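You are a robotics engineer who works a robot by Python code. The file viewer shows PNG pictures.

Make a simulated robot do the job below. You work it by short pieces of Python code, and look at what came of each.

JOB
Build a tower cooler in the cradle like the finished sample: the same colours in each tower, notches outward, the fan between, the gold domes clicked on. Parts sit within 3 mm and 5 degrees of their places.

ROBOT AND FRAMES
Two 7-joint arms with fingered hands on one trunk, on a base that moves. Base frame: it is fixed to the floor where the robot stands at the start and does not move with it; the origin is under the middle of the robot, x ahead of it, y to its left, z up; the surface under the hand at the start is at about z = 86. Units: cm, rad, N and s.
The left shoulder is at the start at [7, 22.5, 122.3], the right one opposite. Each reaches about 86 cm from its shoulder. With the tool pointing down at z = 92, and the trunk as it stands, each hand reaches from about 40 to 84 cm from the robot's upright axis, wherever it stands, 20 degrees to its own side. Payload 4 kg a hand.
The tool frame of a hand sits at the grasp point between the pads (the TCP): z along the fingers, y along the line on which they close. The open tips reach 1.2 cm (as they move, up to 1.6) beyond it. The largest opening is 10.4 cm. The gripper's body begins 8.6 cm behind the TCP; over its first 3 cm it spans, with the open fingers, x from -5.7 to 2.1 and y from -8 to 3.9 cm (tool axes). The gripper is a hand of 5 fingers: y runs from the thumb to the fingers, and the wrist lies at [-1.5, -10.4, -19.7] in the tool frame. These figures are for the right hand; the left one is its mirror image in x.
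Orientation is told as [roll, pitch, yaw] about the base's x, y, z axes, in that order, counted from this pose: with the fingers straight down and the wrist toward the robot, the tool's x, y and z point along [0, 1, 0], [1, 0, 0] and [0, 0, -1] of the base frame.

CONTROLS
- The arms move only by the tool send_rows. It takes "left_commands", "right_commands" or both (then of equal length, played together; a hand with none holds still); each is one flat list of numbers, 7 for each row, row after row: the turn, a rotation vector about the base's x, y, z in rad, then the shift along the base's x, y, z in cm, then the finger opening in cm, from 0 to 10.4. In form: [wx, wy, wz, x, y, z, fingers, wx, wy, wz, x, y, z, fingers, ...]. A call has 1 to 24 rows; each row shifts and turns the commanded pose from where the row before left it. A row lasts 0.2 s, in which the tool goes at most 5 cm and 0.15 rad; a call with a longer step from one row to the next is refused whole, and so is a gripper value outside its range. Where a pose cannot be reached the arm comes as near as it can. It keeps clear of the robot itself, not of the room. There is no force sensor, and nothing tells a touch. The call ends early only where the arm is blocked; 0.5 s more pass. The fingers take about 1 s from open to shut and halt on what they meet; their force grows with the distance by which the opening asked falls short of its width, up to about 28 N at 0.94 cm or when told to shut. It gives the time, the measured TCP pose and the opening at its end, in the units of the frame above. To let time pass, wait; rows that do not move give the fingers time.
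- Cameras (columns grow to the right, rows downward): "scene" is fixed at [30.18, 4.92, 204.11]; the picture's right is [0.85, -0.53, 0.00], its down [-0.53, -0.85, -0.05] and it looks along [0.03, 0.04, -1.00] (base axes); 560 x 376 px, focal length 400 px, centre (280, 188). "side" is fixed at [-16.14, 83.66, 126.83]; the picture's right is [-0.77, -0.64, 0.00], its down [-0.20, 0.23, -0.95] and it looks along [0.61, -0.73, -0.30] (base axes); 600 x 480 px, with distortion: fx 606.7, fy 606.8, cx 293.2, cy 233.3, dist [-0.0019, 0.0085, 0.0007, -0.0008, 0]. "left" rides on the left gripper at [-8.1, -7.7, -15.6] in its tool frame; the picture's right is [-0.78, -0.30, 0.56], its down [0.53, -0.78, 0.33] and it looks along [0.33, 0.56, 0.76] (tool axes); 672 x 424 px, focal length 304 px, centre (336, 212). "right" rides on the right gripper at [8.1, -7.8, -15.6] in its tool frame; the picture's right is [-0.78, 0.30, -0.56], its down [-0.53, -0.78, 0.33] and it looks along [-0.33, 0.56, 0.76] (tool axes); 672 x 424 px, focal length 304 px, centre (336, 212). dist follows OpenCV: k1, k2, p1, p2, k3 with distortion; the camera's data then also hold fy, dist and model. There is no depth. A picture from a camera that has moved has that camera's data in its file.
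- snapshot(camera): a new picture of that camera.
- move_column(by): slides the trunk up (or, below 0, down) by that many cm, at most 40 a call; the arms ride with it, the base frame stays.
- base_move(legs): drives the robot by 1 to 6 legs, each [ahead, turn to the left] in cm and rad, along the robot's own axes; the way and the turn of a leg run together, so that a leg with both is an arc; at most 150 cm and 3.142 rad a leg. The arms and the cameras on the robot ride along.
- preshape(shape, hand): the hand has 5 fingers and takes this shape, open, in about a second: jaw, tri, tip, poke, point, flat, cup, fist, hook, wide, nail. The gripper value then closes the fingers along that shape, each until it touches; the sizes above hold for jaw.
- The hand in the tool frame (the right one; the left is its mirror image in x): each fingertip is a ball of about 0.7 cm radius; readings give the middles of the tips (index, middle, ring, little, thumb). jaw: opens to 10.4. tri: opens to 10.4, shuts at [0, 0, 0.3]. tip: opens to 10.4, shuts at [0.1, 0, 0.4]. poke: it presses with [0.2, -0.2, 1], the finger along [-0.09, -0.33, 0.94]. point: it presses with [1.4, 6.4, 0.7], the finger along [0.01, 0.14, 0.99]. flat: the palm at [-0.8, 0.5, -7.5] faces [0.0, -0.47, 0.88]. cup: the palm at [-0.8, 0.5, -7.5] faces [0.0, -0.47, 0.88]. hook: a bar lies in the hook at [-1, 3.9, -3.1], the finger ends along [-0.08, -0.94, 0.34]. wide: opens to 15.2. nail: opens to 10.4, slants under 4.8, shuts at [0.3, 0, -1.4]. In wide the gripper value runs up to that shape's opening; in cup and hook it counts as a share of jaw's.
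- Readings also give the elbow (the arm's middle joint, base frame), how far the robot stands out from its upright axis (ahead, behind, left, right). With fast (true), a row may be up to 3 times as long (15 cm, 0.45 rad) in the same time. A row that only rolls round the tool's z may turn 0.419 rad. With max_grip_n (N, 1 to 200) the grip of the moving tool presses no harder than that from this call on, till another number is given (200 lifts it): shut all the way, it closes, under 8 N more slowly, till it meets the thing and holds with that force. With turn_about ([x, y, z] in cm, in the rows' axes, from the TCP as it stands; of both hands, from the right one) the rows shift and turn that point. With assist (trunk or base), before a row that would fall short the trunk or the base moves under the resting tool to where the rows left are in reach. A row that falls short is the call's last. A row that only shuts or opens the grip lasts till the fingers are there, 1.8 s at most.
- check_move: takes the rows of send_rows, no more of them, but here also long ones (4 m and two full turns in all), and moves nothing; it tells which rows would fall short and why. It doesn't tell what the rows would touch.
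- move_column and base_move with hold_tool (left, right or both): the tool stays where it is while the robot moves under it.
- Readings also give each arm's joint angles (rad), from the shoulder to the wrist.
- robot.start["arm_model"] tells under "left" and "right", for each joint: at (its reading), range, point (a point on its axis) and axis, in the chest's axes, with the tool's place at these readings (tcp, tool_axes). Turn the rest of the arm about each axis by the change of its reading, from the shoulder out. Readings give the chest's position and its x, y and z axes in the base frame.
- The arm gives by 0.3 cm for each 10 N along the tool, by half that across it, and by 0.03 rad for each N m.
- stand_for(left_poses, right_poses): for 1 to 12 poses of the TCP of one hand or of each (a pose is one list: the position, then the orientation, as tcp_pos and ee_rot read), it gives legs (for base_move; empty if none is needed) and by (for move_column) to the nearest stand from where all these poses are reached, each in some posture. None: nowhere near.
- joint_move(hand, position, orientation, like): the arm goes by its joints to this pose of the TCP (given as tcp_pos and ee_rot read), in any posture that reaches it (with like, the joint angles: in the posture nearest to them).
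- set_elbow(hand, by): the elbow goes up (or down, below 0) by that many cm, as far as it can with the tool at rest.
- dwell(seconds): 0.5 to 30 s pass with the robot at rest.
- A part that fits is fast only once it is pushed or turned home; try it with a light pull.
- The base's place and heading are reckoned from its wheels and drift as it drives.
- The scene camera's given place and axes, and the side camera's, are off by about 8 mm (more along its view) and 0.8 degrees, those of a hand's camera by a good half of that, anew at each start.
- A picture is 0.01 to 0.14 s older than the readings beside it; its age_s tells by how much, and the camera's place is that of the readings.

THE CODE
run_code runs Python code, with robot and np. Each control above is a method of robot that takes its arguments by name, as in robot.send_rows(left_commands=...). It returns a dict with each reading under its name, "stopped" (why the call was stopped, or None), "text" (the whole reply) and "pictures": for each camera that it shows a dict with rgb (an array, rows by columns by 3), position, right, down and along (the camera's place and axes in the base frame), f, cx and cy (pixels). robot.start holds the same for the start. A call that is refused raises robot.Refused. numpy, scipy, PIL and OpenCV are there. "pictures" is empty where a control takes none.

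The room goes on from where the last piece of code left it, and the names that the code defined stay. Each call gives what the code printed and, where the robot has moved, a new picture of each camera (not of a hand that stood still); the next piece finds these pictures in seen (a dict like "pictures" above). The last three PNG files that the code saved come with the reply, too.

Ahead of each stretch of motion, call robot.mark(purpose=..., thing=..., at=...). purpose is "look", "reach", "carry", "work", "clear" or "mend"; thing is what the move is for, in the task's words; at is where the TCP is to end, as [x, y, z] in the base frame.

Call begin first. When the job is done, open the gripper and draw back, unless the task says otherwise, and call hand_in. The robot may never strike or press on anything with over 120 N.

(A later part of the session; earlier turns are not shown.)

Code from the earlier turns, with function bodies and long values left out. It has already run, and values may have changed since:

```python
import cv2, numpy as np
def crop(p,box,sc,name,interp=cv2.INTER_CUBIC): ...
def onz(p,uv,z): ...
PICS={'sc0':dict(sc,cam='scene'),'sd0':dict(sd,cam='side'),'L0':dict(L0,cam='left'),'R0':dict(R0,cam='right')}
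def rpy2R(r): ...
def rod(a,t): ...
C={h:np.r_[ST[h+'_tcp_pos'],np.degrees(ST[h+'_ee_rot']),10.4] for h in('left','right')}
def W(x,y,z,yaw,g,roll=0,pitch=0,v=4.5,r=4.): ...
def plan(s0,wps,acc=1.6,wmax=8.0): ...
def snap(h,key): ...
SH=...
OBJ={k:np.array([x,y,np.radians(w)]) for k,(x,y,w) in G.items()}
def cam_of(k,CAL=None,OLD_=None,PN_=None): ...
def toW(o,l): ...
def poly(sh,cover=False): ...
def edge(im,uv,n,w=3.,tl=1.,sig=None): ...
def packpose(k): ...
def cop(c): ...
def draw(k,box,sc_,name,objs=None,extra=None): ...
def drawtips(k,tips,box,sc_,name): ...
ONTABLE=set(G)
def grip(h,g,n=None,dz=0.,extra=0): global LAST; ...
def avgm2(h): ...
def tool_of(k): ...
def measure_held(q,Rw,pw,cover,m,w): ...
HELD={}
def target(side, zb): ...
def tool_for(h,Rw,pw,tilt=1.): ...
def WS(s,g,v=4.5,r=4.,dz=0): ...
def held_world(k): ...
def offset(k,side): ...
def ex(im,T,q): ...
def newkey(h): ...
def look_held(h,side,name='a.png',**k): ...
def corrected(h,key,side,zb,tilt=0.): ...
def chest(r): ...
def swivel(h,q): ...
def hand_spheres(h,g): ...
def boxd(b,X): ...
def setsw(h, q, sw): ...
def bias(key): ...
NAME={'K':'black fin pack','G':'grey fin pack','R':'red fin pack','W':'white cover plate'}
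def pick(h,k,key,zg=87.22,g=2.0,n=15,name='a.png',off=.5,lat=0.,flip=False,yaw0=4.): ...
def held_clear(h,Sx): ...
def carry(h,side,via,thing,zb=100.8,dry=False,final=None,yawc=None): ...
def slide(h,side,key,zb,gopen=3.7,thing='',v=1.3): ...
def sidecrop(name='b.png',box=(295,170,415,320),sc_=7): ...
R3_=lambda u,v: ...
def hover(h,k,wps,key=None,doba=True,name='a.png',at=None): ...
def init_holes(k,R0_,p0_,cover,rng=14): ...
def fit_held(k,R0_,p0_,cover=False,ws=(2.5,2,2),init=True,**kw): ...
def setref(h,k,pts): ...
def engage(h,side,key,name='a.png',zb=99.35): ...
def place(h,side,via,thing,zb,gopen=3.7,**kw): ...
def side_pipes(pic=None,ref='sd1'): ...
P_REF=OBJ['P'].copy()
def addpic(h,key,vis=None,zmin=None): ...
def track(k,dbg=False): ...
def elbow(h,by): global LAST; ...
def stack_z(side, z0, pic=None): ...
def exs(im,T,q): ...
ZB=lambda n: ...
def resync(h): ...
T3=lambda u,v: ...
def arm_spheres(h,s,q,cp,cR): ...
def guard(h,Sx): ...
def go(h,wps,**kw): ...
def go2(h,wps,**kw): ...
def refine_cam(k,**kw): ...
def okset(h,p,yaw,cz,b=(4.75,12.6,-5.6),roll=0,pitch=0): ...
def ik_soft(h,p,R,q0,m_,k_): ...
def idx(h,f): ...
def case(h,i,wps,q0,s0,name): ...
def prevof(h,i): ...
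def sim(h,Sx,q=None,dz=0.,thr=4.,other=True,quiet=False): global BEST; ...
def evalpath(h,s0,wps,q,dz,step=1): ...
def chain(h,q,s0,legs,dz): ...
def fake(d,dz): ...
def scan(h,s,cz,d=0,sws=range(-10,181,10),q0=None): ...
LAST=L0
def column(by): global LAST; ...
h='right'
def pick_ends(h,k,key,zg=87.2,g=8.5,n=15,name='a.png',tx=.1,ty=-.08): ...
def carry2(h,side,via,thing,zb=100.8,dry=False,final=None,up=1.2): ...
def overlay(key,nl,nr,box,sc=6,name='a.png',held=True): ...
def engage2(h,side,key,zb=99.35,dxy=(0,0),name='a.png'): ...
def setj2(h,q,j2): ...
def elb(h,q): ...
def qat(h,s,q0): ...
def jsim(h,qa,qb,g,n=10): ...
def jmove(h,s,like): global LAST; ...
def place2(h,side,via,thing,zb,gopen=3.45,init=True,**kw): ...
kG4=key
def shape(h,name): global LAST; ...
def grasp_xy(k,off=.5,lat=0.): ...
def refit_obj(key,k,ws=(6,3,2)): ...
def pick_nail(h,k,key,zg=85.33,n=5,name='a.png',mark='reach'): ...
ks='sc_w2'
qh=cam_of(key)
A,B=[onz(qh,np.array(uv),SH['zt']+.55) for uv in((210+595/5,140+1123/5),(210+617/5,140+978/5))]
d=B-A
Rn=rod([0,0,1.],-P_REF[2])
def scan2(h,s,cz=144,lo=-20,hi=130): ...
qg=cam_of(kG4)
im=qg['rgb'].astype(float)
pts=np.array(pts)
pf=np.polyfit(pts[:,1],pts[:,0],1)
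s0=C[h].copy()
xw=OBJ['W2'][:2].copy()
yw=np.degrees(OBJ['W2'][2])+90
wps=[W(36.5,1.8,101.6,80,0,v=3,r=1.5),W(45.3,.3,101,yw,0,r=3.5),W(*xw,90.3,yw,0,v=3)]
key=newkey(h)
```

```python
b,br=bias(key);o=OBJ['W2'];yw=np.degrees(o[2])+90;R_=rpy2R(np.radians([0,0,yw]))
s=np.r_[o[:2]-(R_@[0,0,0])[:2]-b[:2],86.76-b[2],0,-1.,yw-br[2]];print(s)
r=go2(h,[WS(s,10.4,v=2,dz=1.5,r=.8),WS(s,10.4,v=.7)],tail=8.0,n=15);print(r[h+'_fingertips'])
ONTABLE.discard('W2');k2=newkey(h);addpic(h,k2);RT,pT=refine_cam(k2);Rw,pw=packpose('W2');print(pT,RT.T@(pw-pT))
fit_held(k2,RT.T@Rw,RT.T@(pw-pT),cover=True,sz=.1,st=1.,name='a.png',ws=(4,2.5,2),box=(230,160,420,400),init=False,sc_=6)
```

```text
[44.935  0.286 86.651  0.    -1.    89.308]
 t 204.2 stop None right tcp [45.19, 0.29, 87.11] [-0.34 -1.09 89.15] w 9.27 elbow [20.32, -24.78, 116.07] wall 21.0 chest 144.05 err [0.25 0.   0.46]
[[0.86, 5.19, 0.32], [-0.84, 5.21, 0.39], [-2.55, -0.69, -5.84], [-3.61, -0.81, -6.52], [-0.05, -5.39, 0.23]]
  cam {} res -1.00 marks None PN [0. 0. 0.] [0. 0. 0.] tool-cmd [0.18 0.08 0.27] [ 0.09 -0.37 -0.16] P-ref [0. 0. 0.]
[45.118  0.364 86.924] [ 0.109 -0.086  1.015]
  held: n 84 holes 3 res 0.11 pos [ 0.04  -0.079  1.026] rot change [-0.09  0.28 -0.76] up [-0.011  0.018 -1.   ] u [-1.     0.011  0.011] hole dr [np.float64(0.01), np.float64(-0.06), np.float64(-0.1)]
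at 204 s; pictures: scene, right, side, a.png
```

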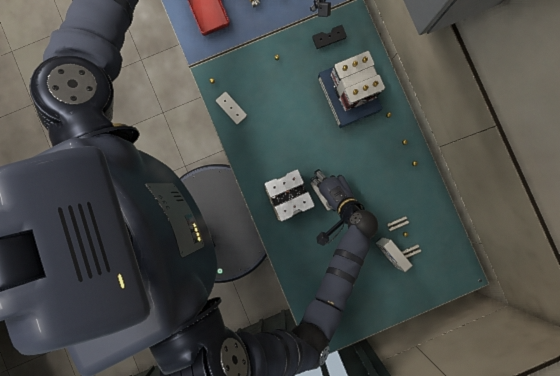

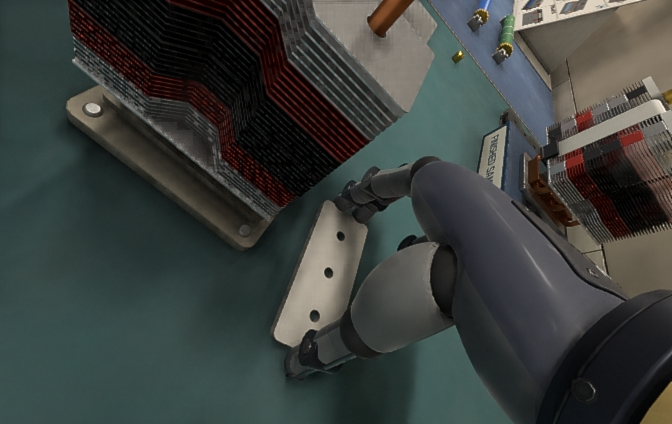

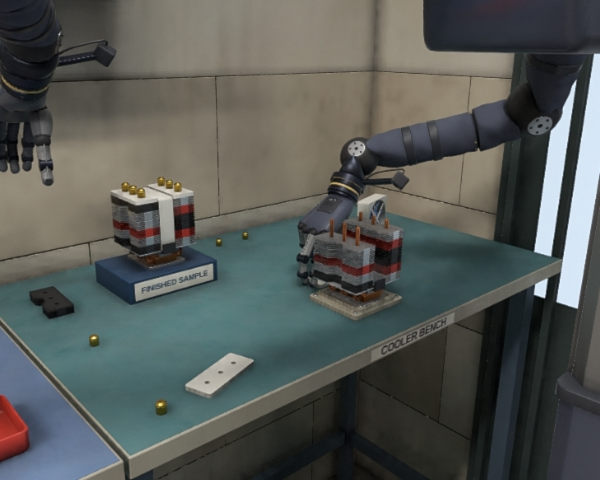

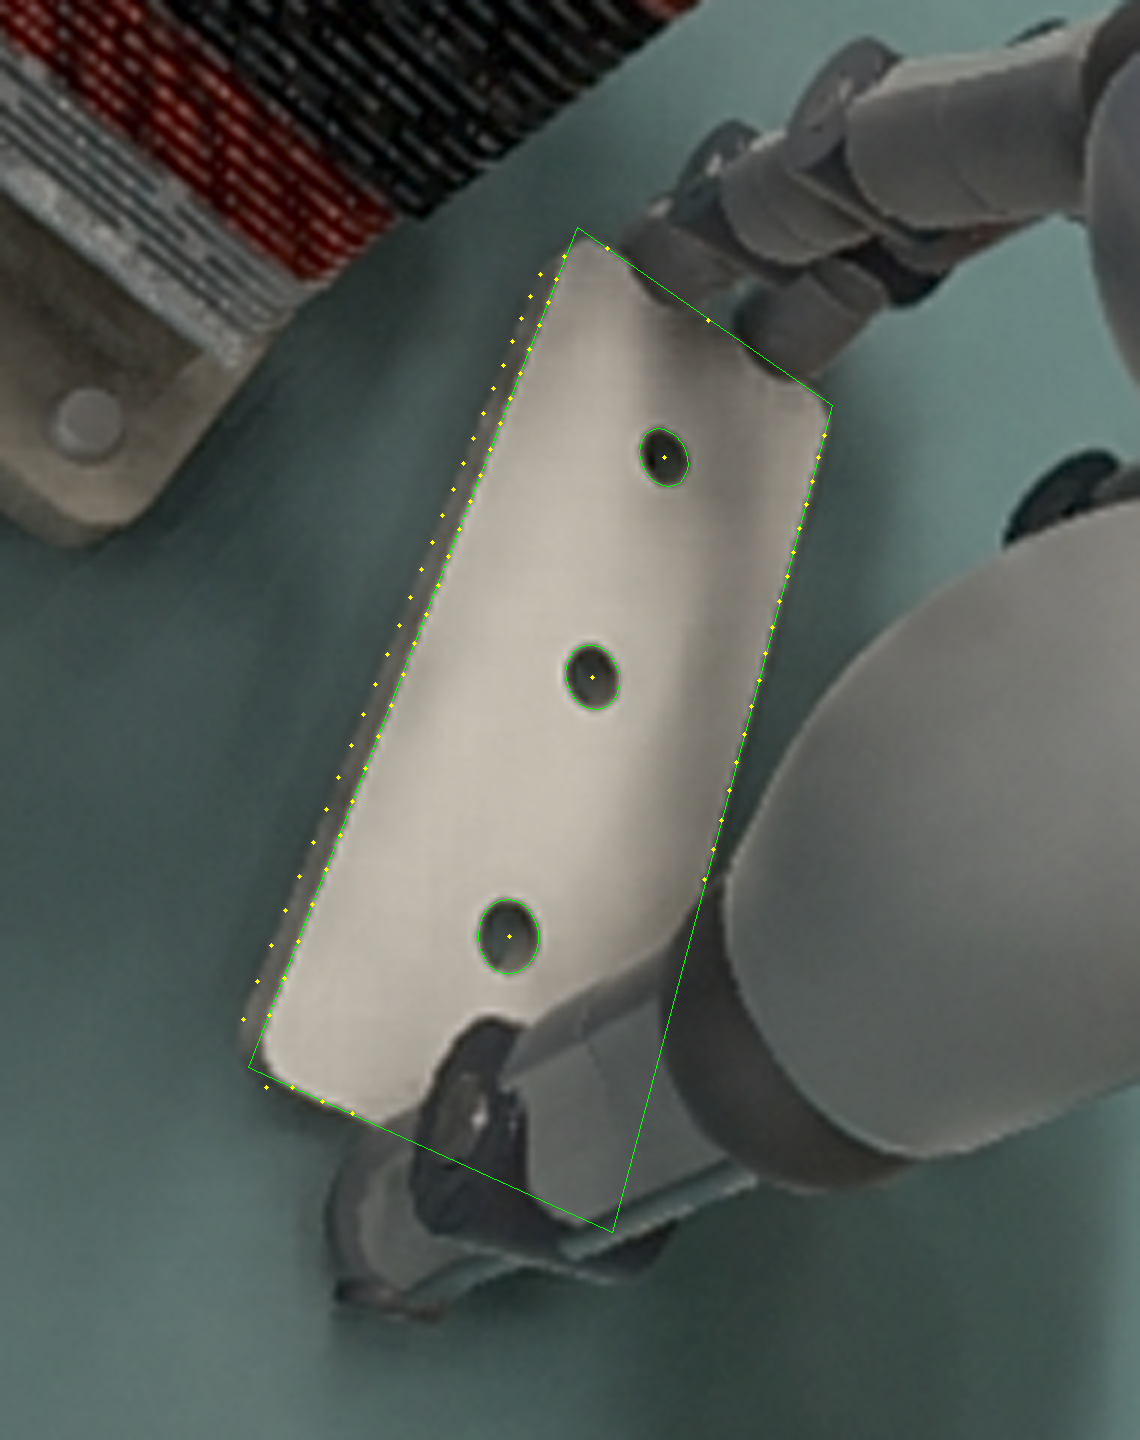

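```python
s0=C[h].copy();g=s0[6];q=np.array(LAST['right_joint angles']);H0=HELD[h]
Rt,pt=target(-1,100.9);Rt=Rt@rod([0,0,1.],np.pi);sE=tool_for(h,Rt,pt,tilt=0);print(sE)
Rt,pt=target(-1,100.9);print(tool_for(h,Rt,pt,tilt=0))
w1=[W(s0[0]+.2,s0[1],87.9,s0[5],g,pitch=-1,v=.7,r=.4),W(48.5,0,88.3,125,g,pitch=-1)]
for sw in(None,70):
    q1=q if sw is None else setsw(h,q,sw)
    chain(h,q1,s0,[('low',w1),('up',[W(48,1,99,160,g,pitch=-1),W(42,2,103,170.4,g,pitch=-1),W(35,2.1,102.8,170.4,g,pitch=-1,r=1),W(35,2.1,102,170.4,g,pitch=-1,v=.6)])],0)
sim(h,plan(s0,w1));held_clear(h,plan(s0,w1))
```

```text
[ 35.073   1.987 101.926  -0.     -0.    -10.118]
[ 34.931   2.094 101.926  -0.     -0.    169.882]
   low 9 {'wall': 10.24, 'torso': 16.11, 'j4': 1.15, 'j6': 0.6, 'j2': 0.26, 'obs': 6.52, 'err': 0.0, 'jo': 1.1} sw 53
   up 11 {'wall': 11.36, 'torso': 16.21, 'j4': 0.78, 'j6': 0.18, 'j2': 0.25, 'obs': 10.62, 'err': 0.0, 'jo': 0.94} sw 64
   low 9 {'wall': 7.74, 'torso': 18.07, 'j4': 1.15, 'j6': 0.73, 'j2': 0.31, 'obs': 6.52, 'err': 0.0, 'jo': 1.11} sw 69
   up 11 {'wall': 11.06, 'torso': 18.2, 'j4': 0.78, 'j6': 0.3, 'j2': 0.3, 'obs': 10.62, 'err': 0.0, 'jo': 0.95} sw 71
  sim right 9 rows ikerr 0.001 sw 53 elbow [ 29. -19. 119.] q2 0.26 near limits {} {'table/hand': (-0.3, 1), 'plates/hand': (2.9, 1), 'plates/palm': (2.7, 1)}
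  load clearance {'plates': (2.4, 1)}
at 204 s; pictures: none, as the robot has not moved
```

```python
robot.mark(purpose='carry',thing=NAME['W'],at=[35.,2.1,99.6])
go(h,w1,max_grip_n=6);print(LAST['right_fingertips'])
k3=newkey(h);addpic(h,k3);fit_held(k3,*H0,sz=.3,st=3,name='a.png',ws=(4,2.5,2),box=(230,160,420,400),init=False,sc_=6);sidecrop('b.png',(260,220,360,310),10)
```

```text
t 206.4 stop None right tcp [48.54, -0.03, 88.24] [ -0.11  -1.09 124.73] w 8.98 elbow [29.14, -19.47, 119.42] wall 27.6 chest 144.05 err [ 0.04 -0.03 -0.06]
[[0.86, 5.19, 0.32], [-0.98, 5.22, 0.39], [-2.52, -0.43, -6.59], [-3.69, -0.52, -7.09], [-0.13, -5.54, 0.22]]
  held: n 86 holes 3 res 0.20 pos [ 0.068 -0.152  0.926] rot change [ 1.01  4.52 -0.09] up [-0.09   0.035 -0.995] u [-0.996  0.012  0.09 ] hole dr [np.float64(0.0), np.float64(-0.04), np.float64(-0.05)]
at 206 s; pictures: scene, right, side, a.png, b.png
```

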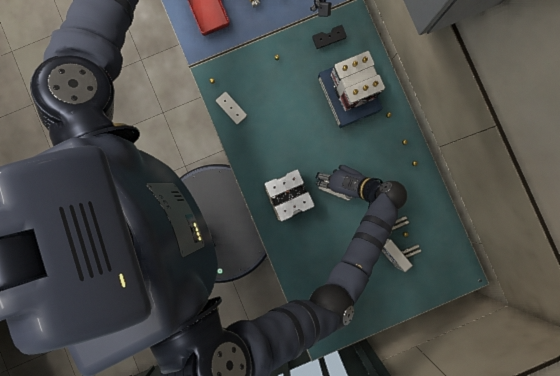

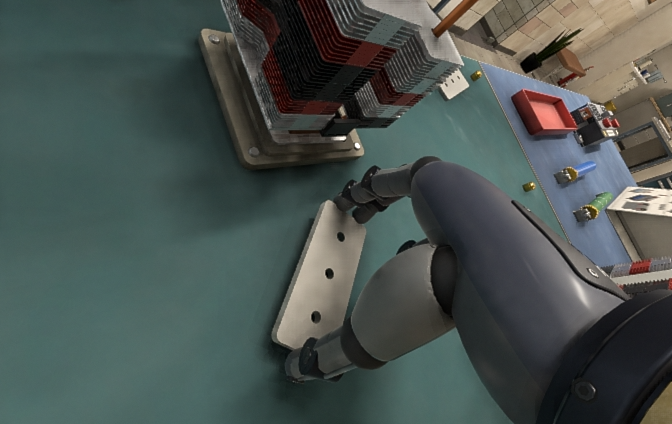

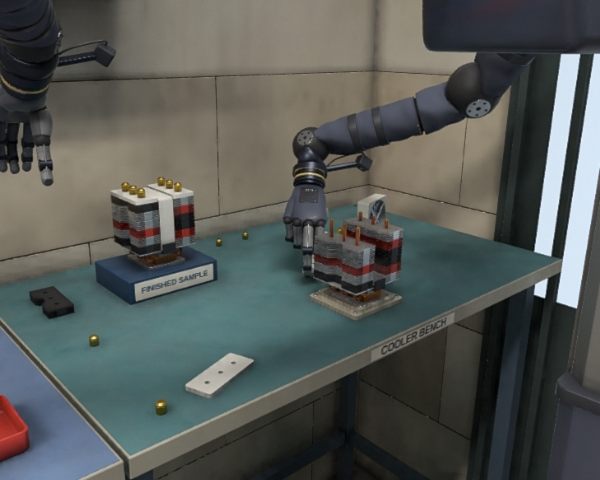

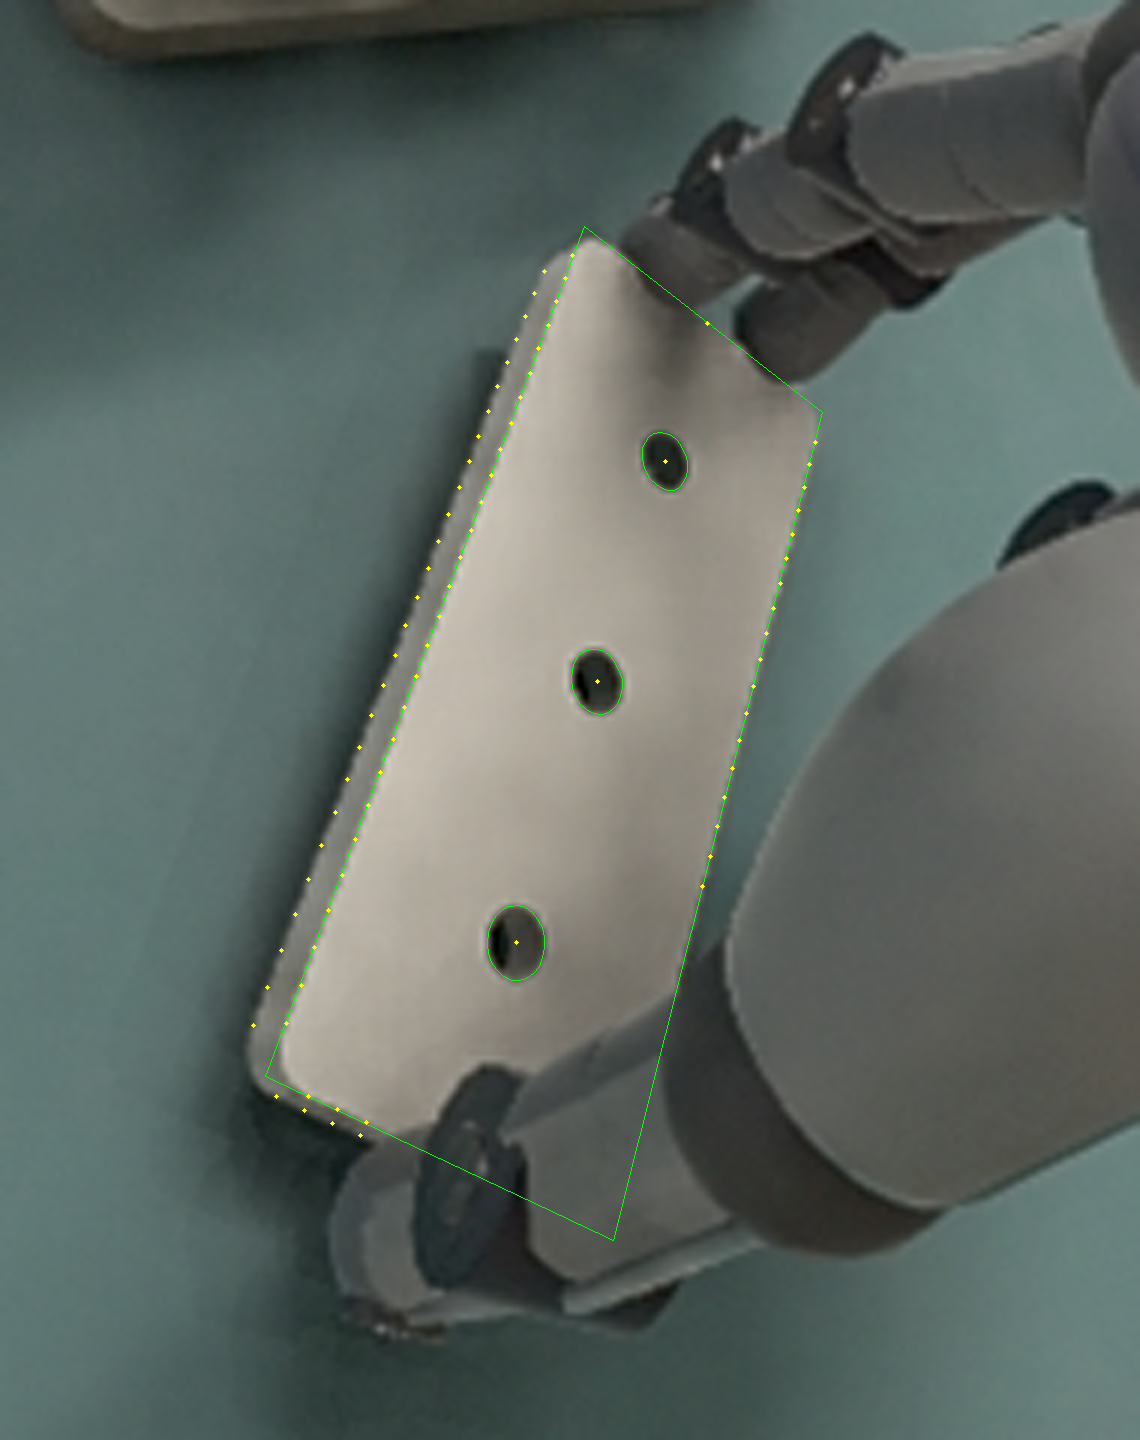

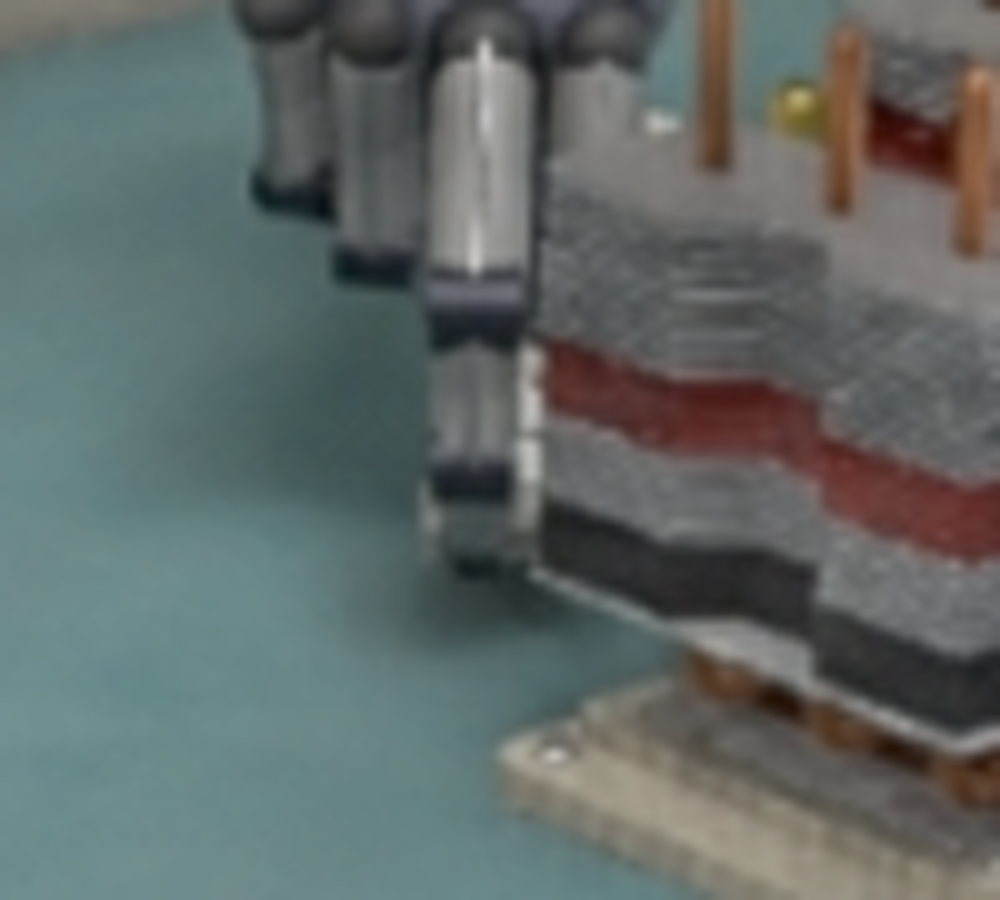

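```python
H1=HELD[h];s0=C[h].copy()
w2=[W(48.7,.5,89,168,g,pitch=-1)];sim(h,plan(s0,w2));held_clear(h,plan(s0,w2))
go(h,w2);print(LAST['right_fingertips'],LAST['right_joint angles'])
k3=newkey(h);addpic(h,k3);fit_held(k3,*H1,sz=.3,st=3,name='a.png',ws=(4,2.5,2),box=(230,160,420,400),init=False,sc_=6)
```

```text
sim right 9 rows ikerr 0.001 sw 59 elbow [ 34. -12. 122.] q2 0.03 near limits {} {'table/hand': (1.1, 1), 'plates/hand': (2.3, 9)}
  load clearance {}
 t 208.6 stop None right tcp [48.81, 0.4, 88.94] [  0.    -0.97 167.82] w 9.08 elbow [34.75, -12.21, 122.59] wall 35.6 chest 144.05 err [ 0.11 -0.1  -0.06]
[[0.86, 5.19, 0.32], [-0.98, 5.22, 0.39], [-2.52, -0.43, -6.59], [-3.69, -0.52, -7.09], [-0.09, -5.46, 0.33]] [0.833, 0.033, -1.189, 0.609, 1.272, -1.681, -2.508]
  held: n 87 holes 3 res 0.22 pos [ 0.099 -0.152  0.949] rot change [-0.41  0.03  0.29] up [-0.09   0.028 -0.996] u [-0.996  0.008  0.091] hole dr [np.float64(-0.02), np.float64(-0.06), np.float64(-0.16)]
at 209 s; pictures: scene, right, side, a.png
```

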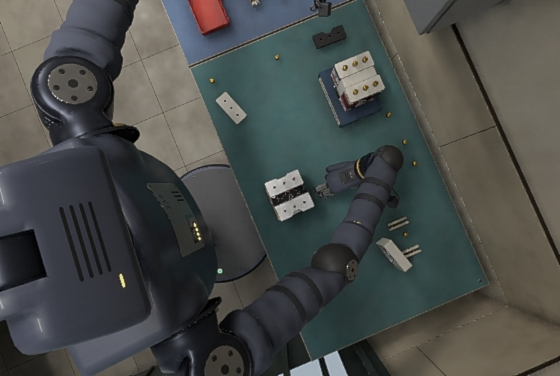

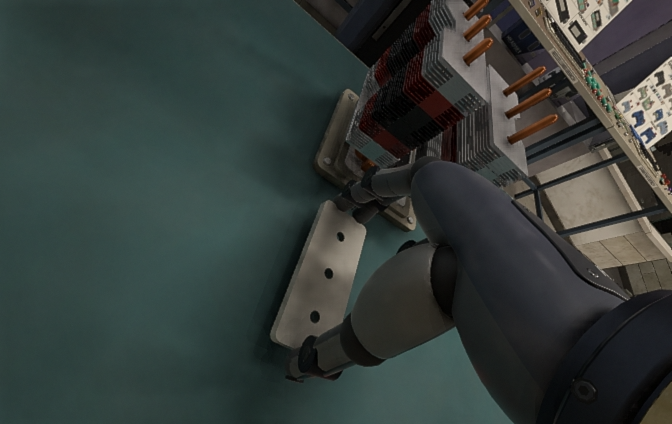

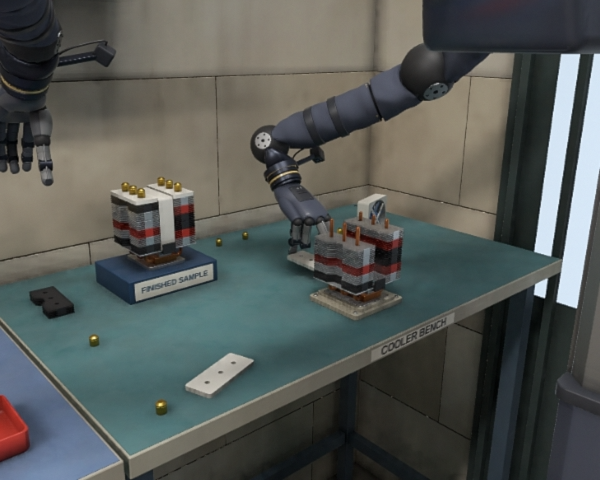

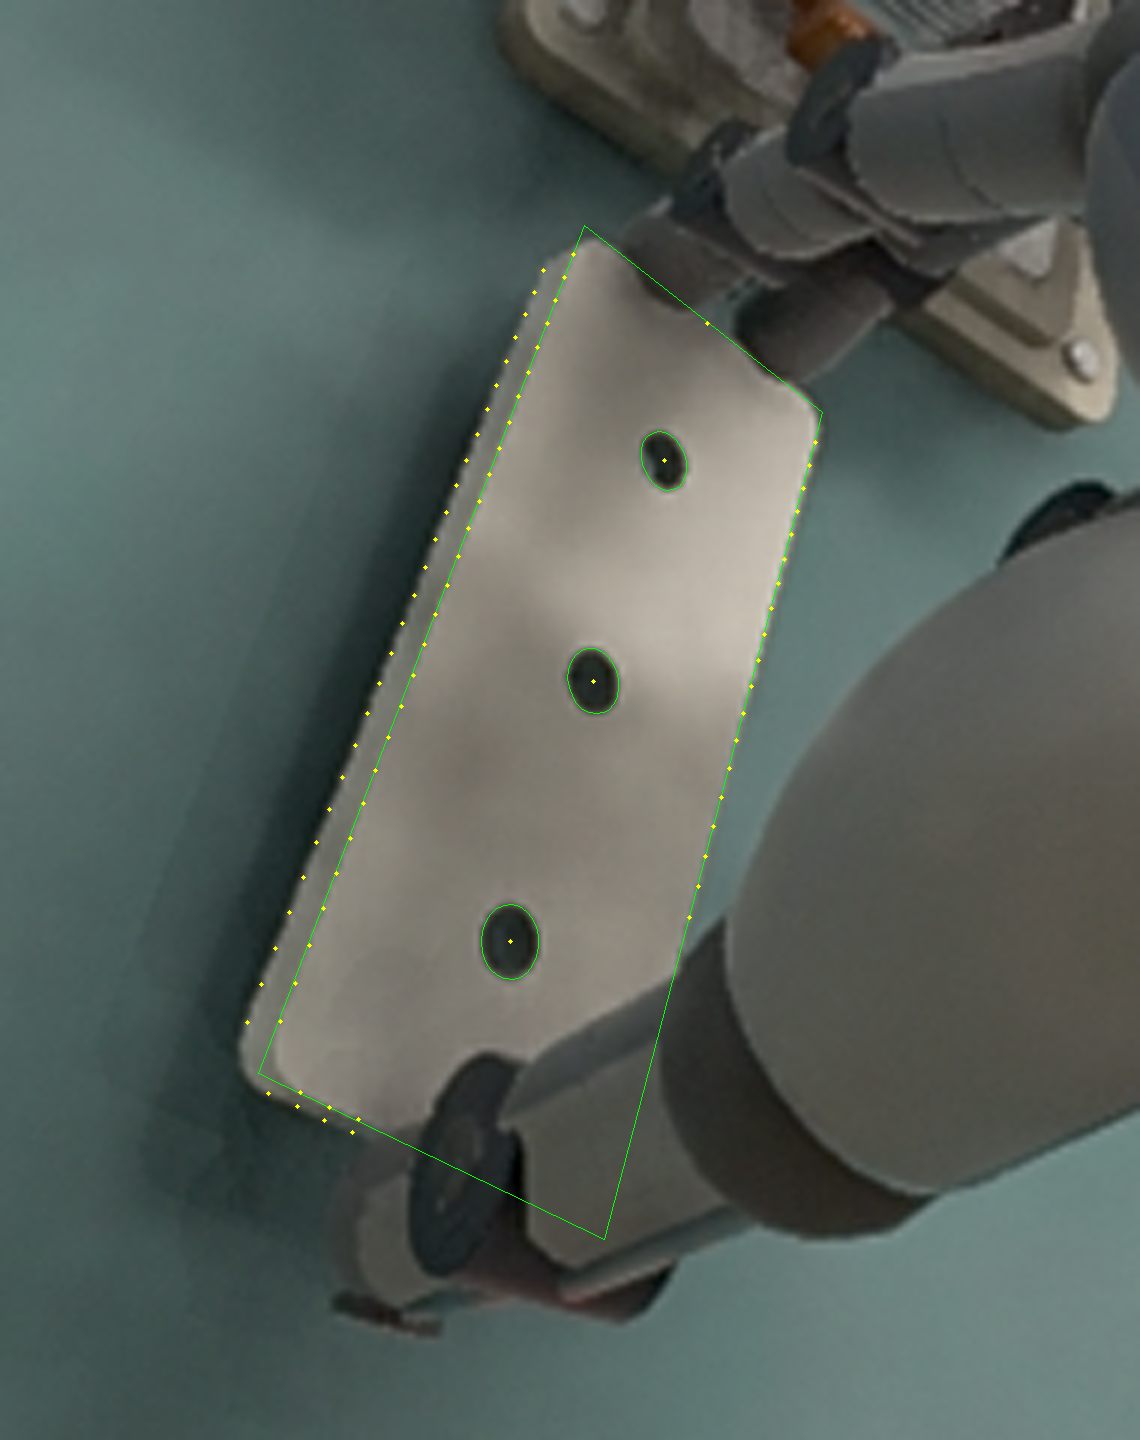

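```python
s0=C[h].copy();Rt,pt=target(-1,100.75);sE=tool_for(h,Rt,pt,tilt=1);sE[:3]-=[.08,-.05,-.05];print(sE)
wps=[W(48.3,.8,101,169,g,roll=sE[3]*.6,pitch=sE[4],r=3.5),W(40,1.7,103,sE[5],g,roll=sE[3],pitch=sE[4],r=2.5),WS(sE,g,dz=.9,r=.8,v=3),WS(sE,g,v=.6)]
Sx=plan(s0,wps);sim(h,Sx);held_clear(h,Sx);print(evalpath(h,s0,wps,LAST['right_joint angles'],0)[1])
go(h,wps);print(LAST['right_fingertips'],LAST['right_joint angles'])
key,(d,e)=look_held(h,-1,name='c.png',sz=.15,st=2,box=(200,130,420,400),init=False,ws=(3,2));overlay(key,5,6,(200,130,420,400),5);sidecrop()
```

```text
[ 34.801   2.124 101.758  -5.19   -1.598 170.094]
  sim right 10 rows ikerr 0.001 sw 62 elbow [ 29. -26. 123.] q2 0.49 near limits {6: 0.16} {'table/hand': (2.2, 1), 'plates/hand': (2.0, 3), 'cooler/hand': (0.9, 10)}
  load clearance {'plates': (2.2, 6), 'cooler': (0.6, 10)}
{'wall': 9.96, 'torso': 15.54, 'j4': 0.74, 'j6': 0.17, 'j2': 0.06, 'obs': 12.71, 'err': 0.0, 'jo': 0.53}
 t 210.9 stop None right tcp [34.96, 2.18, 101.5] [ -5.16  -1.78 170.  ] w 9.08 elbow [28.72, -25.98, 122.45] wall 21.1 chest 144.04 err [ 0.16  0.06 -0.26]
[[0.86, 5.19, 0.32], [-0.98, 5.22, 0.39], [-2.52, -0.43, -6.59], [-3.69, -0.52, -7.09], [-0.09, -5.46, 0.33]] [0.74, 0.483, -1.251, 1.747, 1.513, -1.723, -1.902]
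  cam {'W1': 21} res 0.25 marks None PN [ 0.01 -0.01 -0.02] [0.05 0.03 0.01] tool-cmd [ 0.12  0.09 -0.25] [ 0.11  0.11 -0.02] P-ref [ 0.   -0.    0.02]
  held: n 85 holes 3 res 0.21 pos [ 0.098 -0.145  0.973] rot change [-0.38  0.73 -0.17] up [-0.103  0.022 -0.994] u [-0.995  0.011  0.103] hole dr [np.float64(0.09), np.float64(0.09), np.float64(-0.42)]
  need shift [-0.029 -0.147] turn [ 0.54 -0.59 -0.18] bottom z 100.52
at 211 s; pictures: scene, right, side, c.png, a.png, b.png
```

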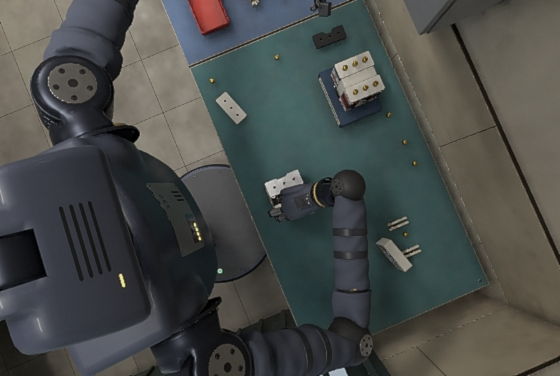

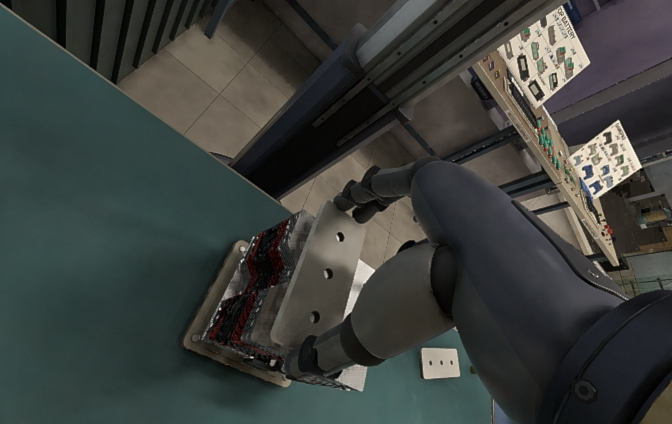

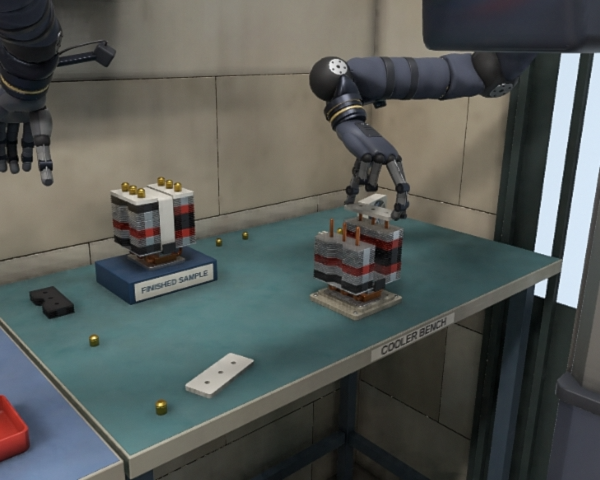

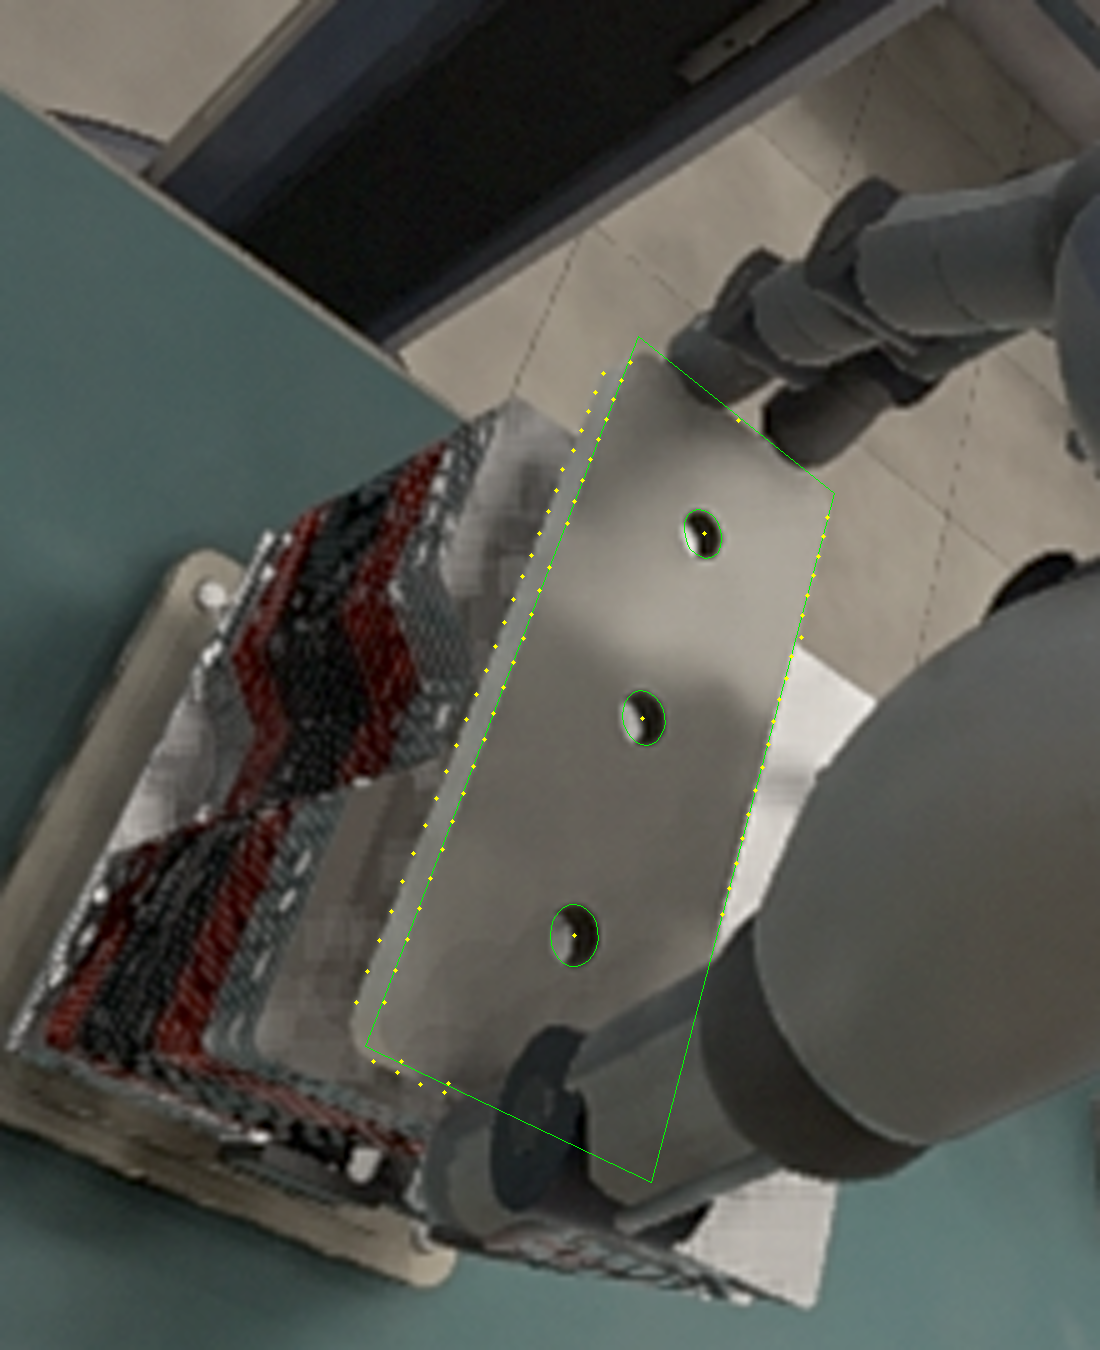

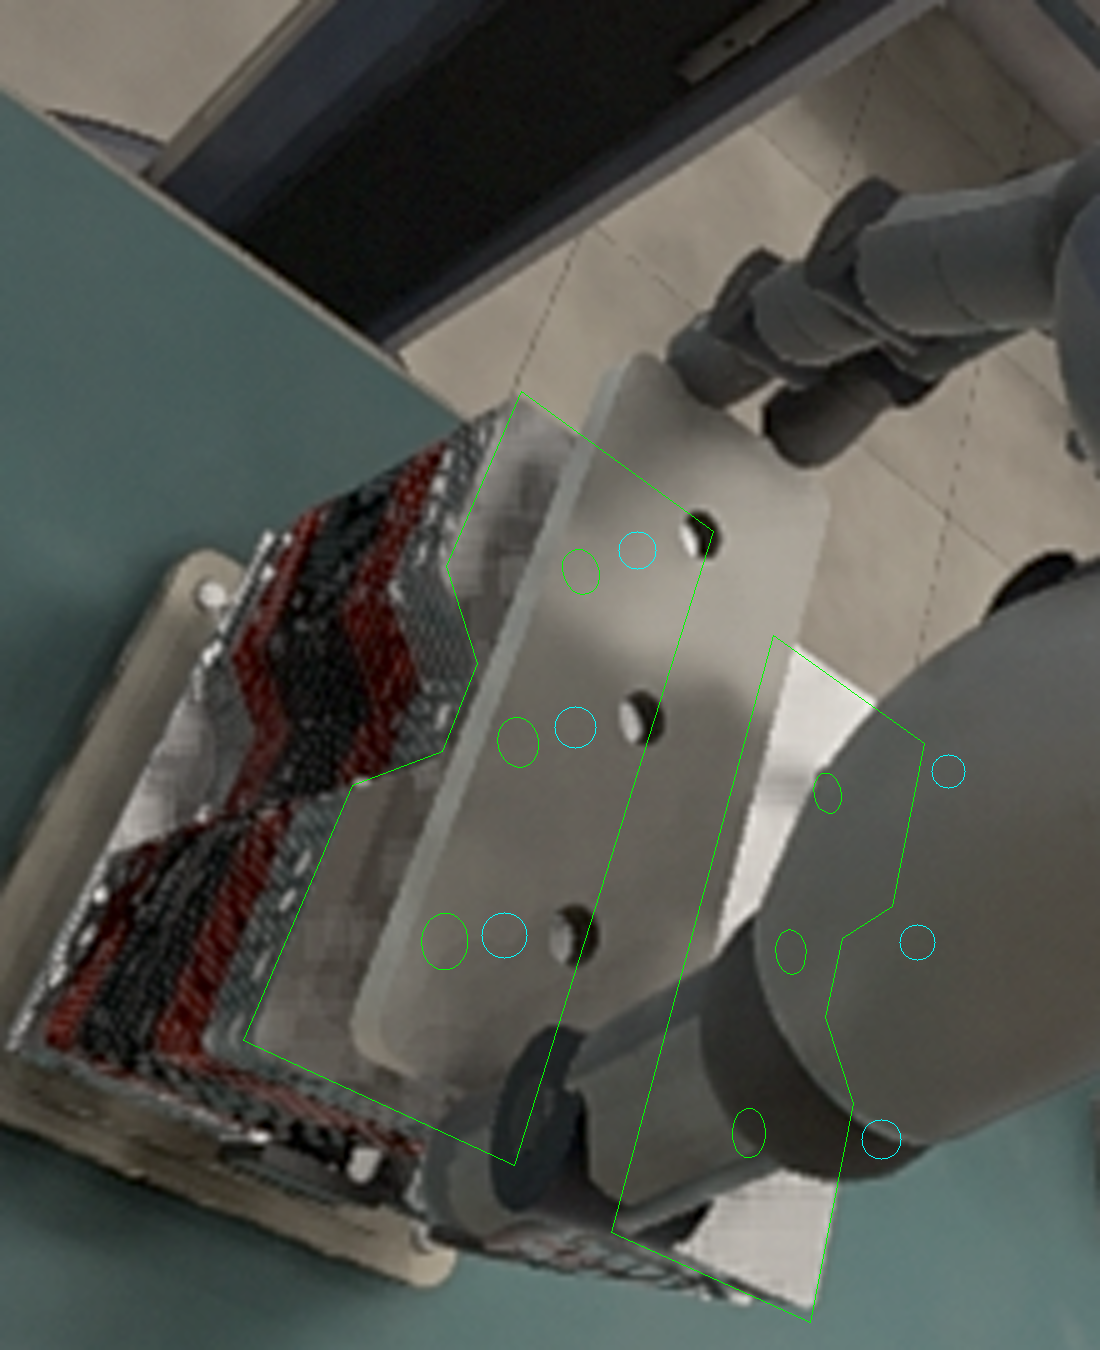

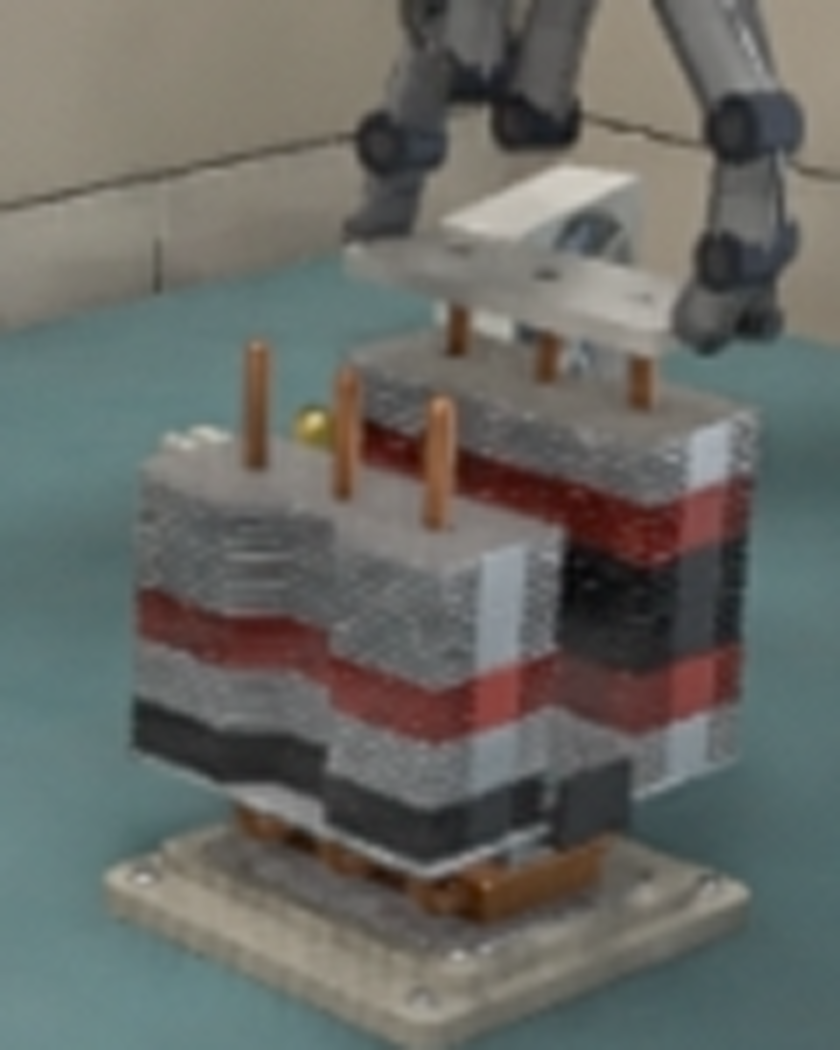

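```python
BXc={'right':(200,130,420,400),'left':(252,130,472,400)}
def engage_cover(h,side,key,zb=99.3,dxy=(0,0)):
    s=corrected(h,key,side,zb);s[:2]+=dxy;g=C[h][6];z0=held_world(key)[1][2]
    go(h,[WS(s,g,v=.6,dz=min(100.42,z0-.05)-zb,r=.1),WS(s,g,v=.45)],acc=.6)
    k2,(d,e)=look_held(h,side,name='a.png',ws=(4,3,2),sz=.3,st=3,init=False,box=BXc[h]);z=held_world(k2)[1][2]
    ok=z<zb+.35 and np.degrees(np.linalg.norm(e[:2]))<5 and np.linalg.norm(d[:2])<.25
    print('  engaged',ok);return k2,ok
key,ok=engage_cover(h,-1,key,dxy=(.01,.03))
if ok: slide(h,-1,key,98.58,gopen=10.4,thing=NAME['W'],v=.6)
sidecrop()
```

```text
t 212.2 stop None right tcp [34.83, 2.07, 100.34] [ -5.27  -1.78 170.17] w 9.08 elbow [28.09, -26.08, 121.75] wall 20.9 chest 144.04 err [ 0.05  0.06 -0.2 ]
  cam {'W1': 21} res 0.42 marks None PN [0.02 0.02 0.04] [-0.07  0.02  0.03] tool-cmd [ 0.05 -0.03 -0.12] [0.16 0.12 0.14] P-ref [-0.01 -0.01  0.  ]
  held: n 89 holes 3 res 0.30 pos [ 0.104 -0.155  0.977] rot change [ 0.62 -0.25  0.11] up [-0.099  0.032 -0.995] u [-0.995  0.008  0.099] hole dr [np.float64(0.11), np.float64(0.01), np.float64(-0.02)]
  need shift [0.039 0.096] turn [ 0.34  0.03 -0.  ] bottom z 99.43
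  engaged True
 t 212.8 stop None right tcp [34.82, 1.93, 99.6] [ -5.27  -1.78 170.17] w 9.08 elbow [28.31, -26.04, 121.71] wall 20.9 chest 144.04 err [ 0.04 -0.08 -0.08]
 t 214.3 stop None right tcp [34.83, 1.94, 99.63] [ -5.27  -1.78 170.17] w 10.37 elbow [28.31, -26.04, 121.71] wall 20.9 chest 144.04 err [ 0.05 -0.07 -0.05]
  tips [[0.87, 5.91, 0.28], [-0.9, 5.87, 0.36], [-2.49, -0.72, -5.56], [-3.74, -0.83, -6.38], [0.07, -5.97, 0.13]]
at 214 s; pictures: scene, right, side, a.png, b.png
```

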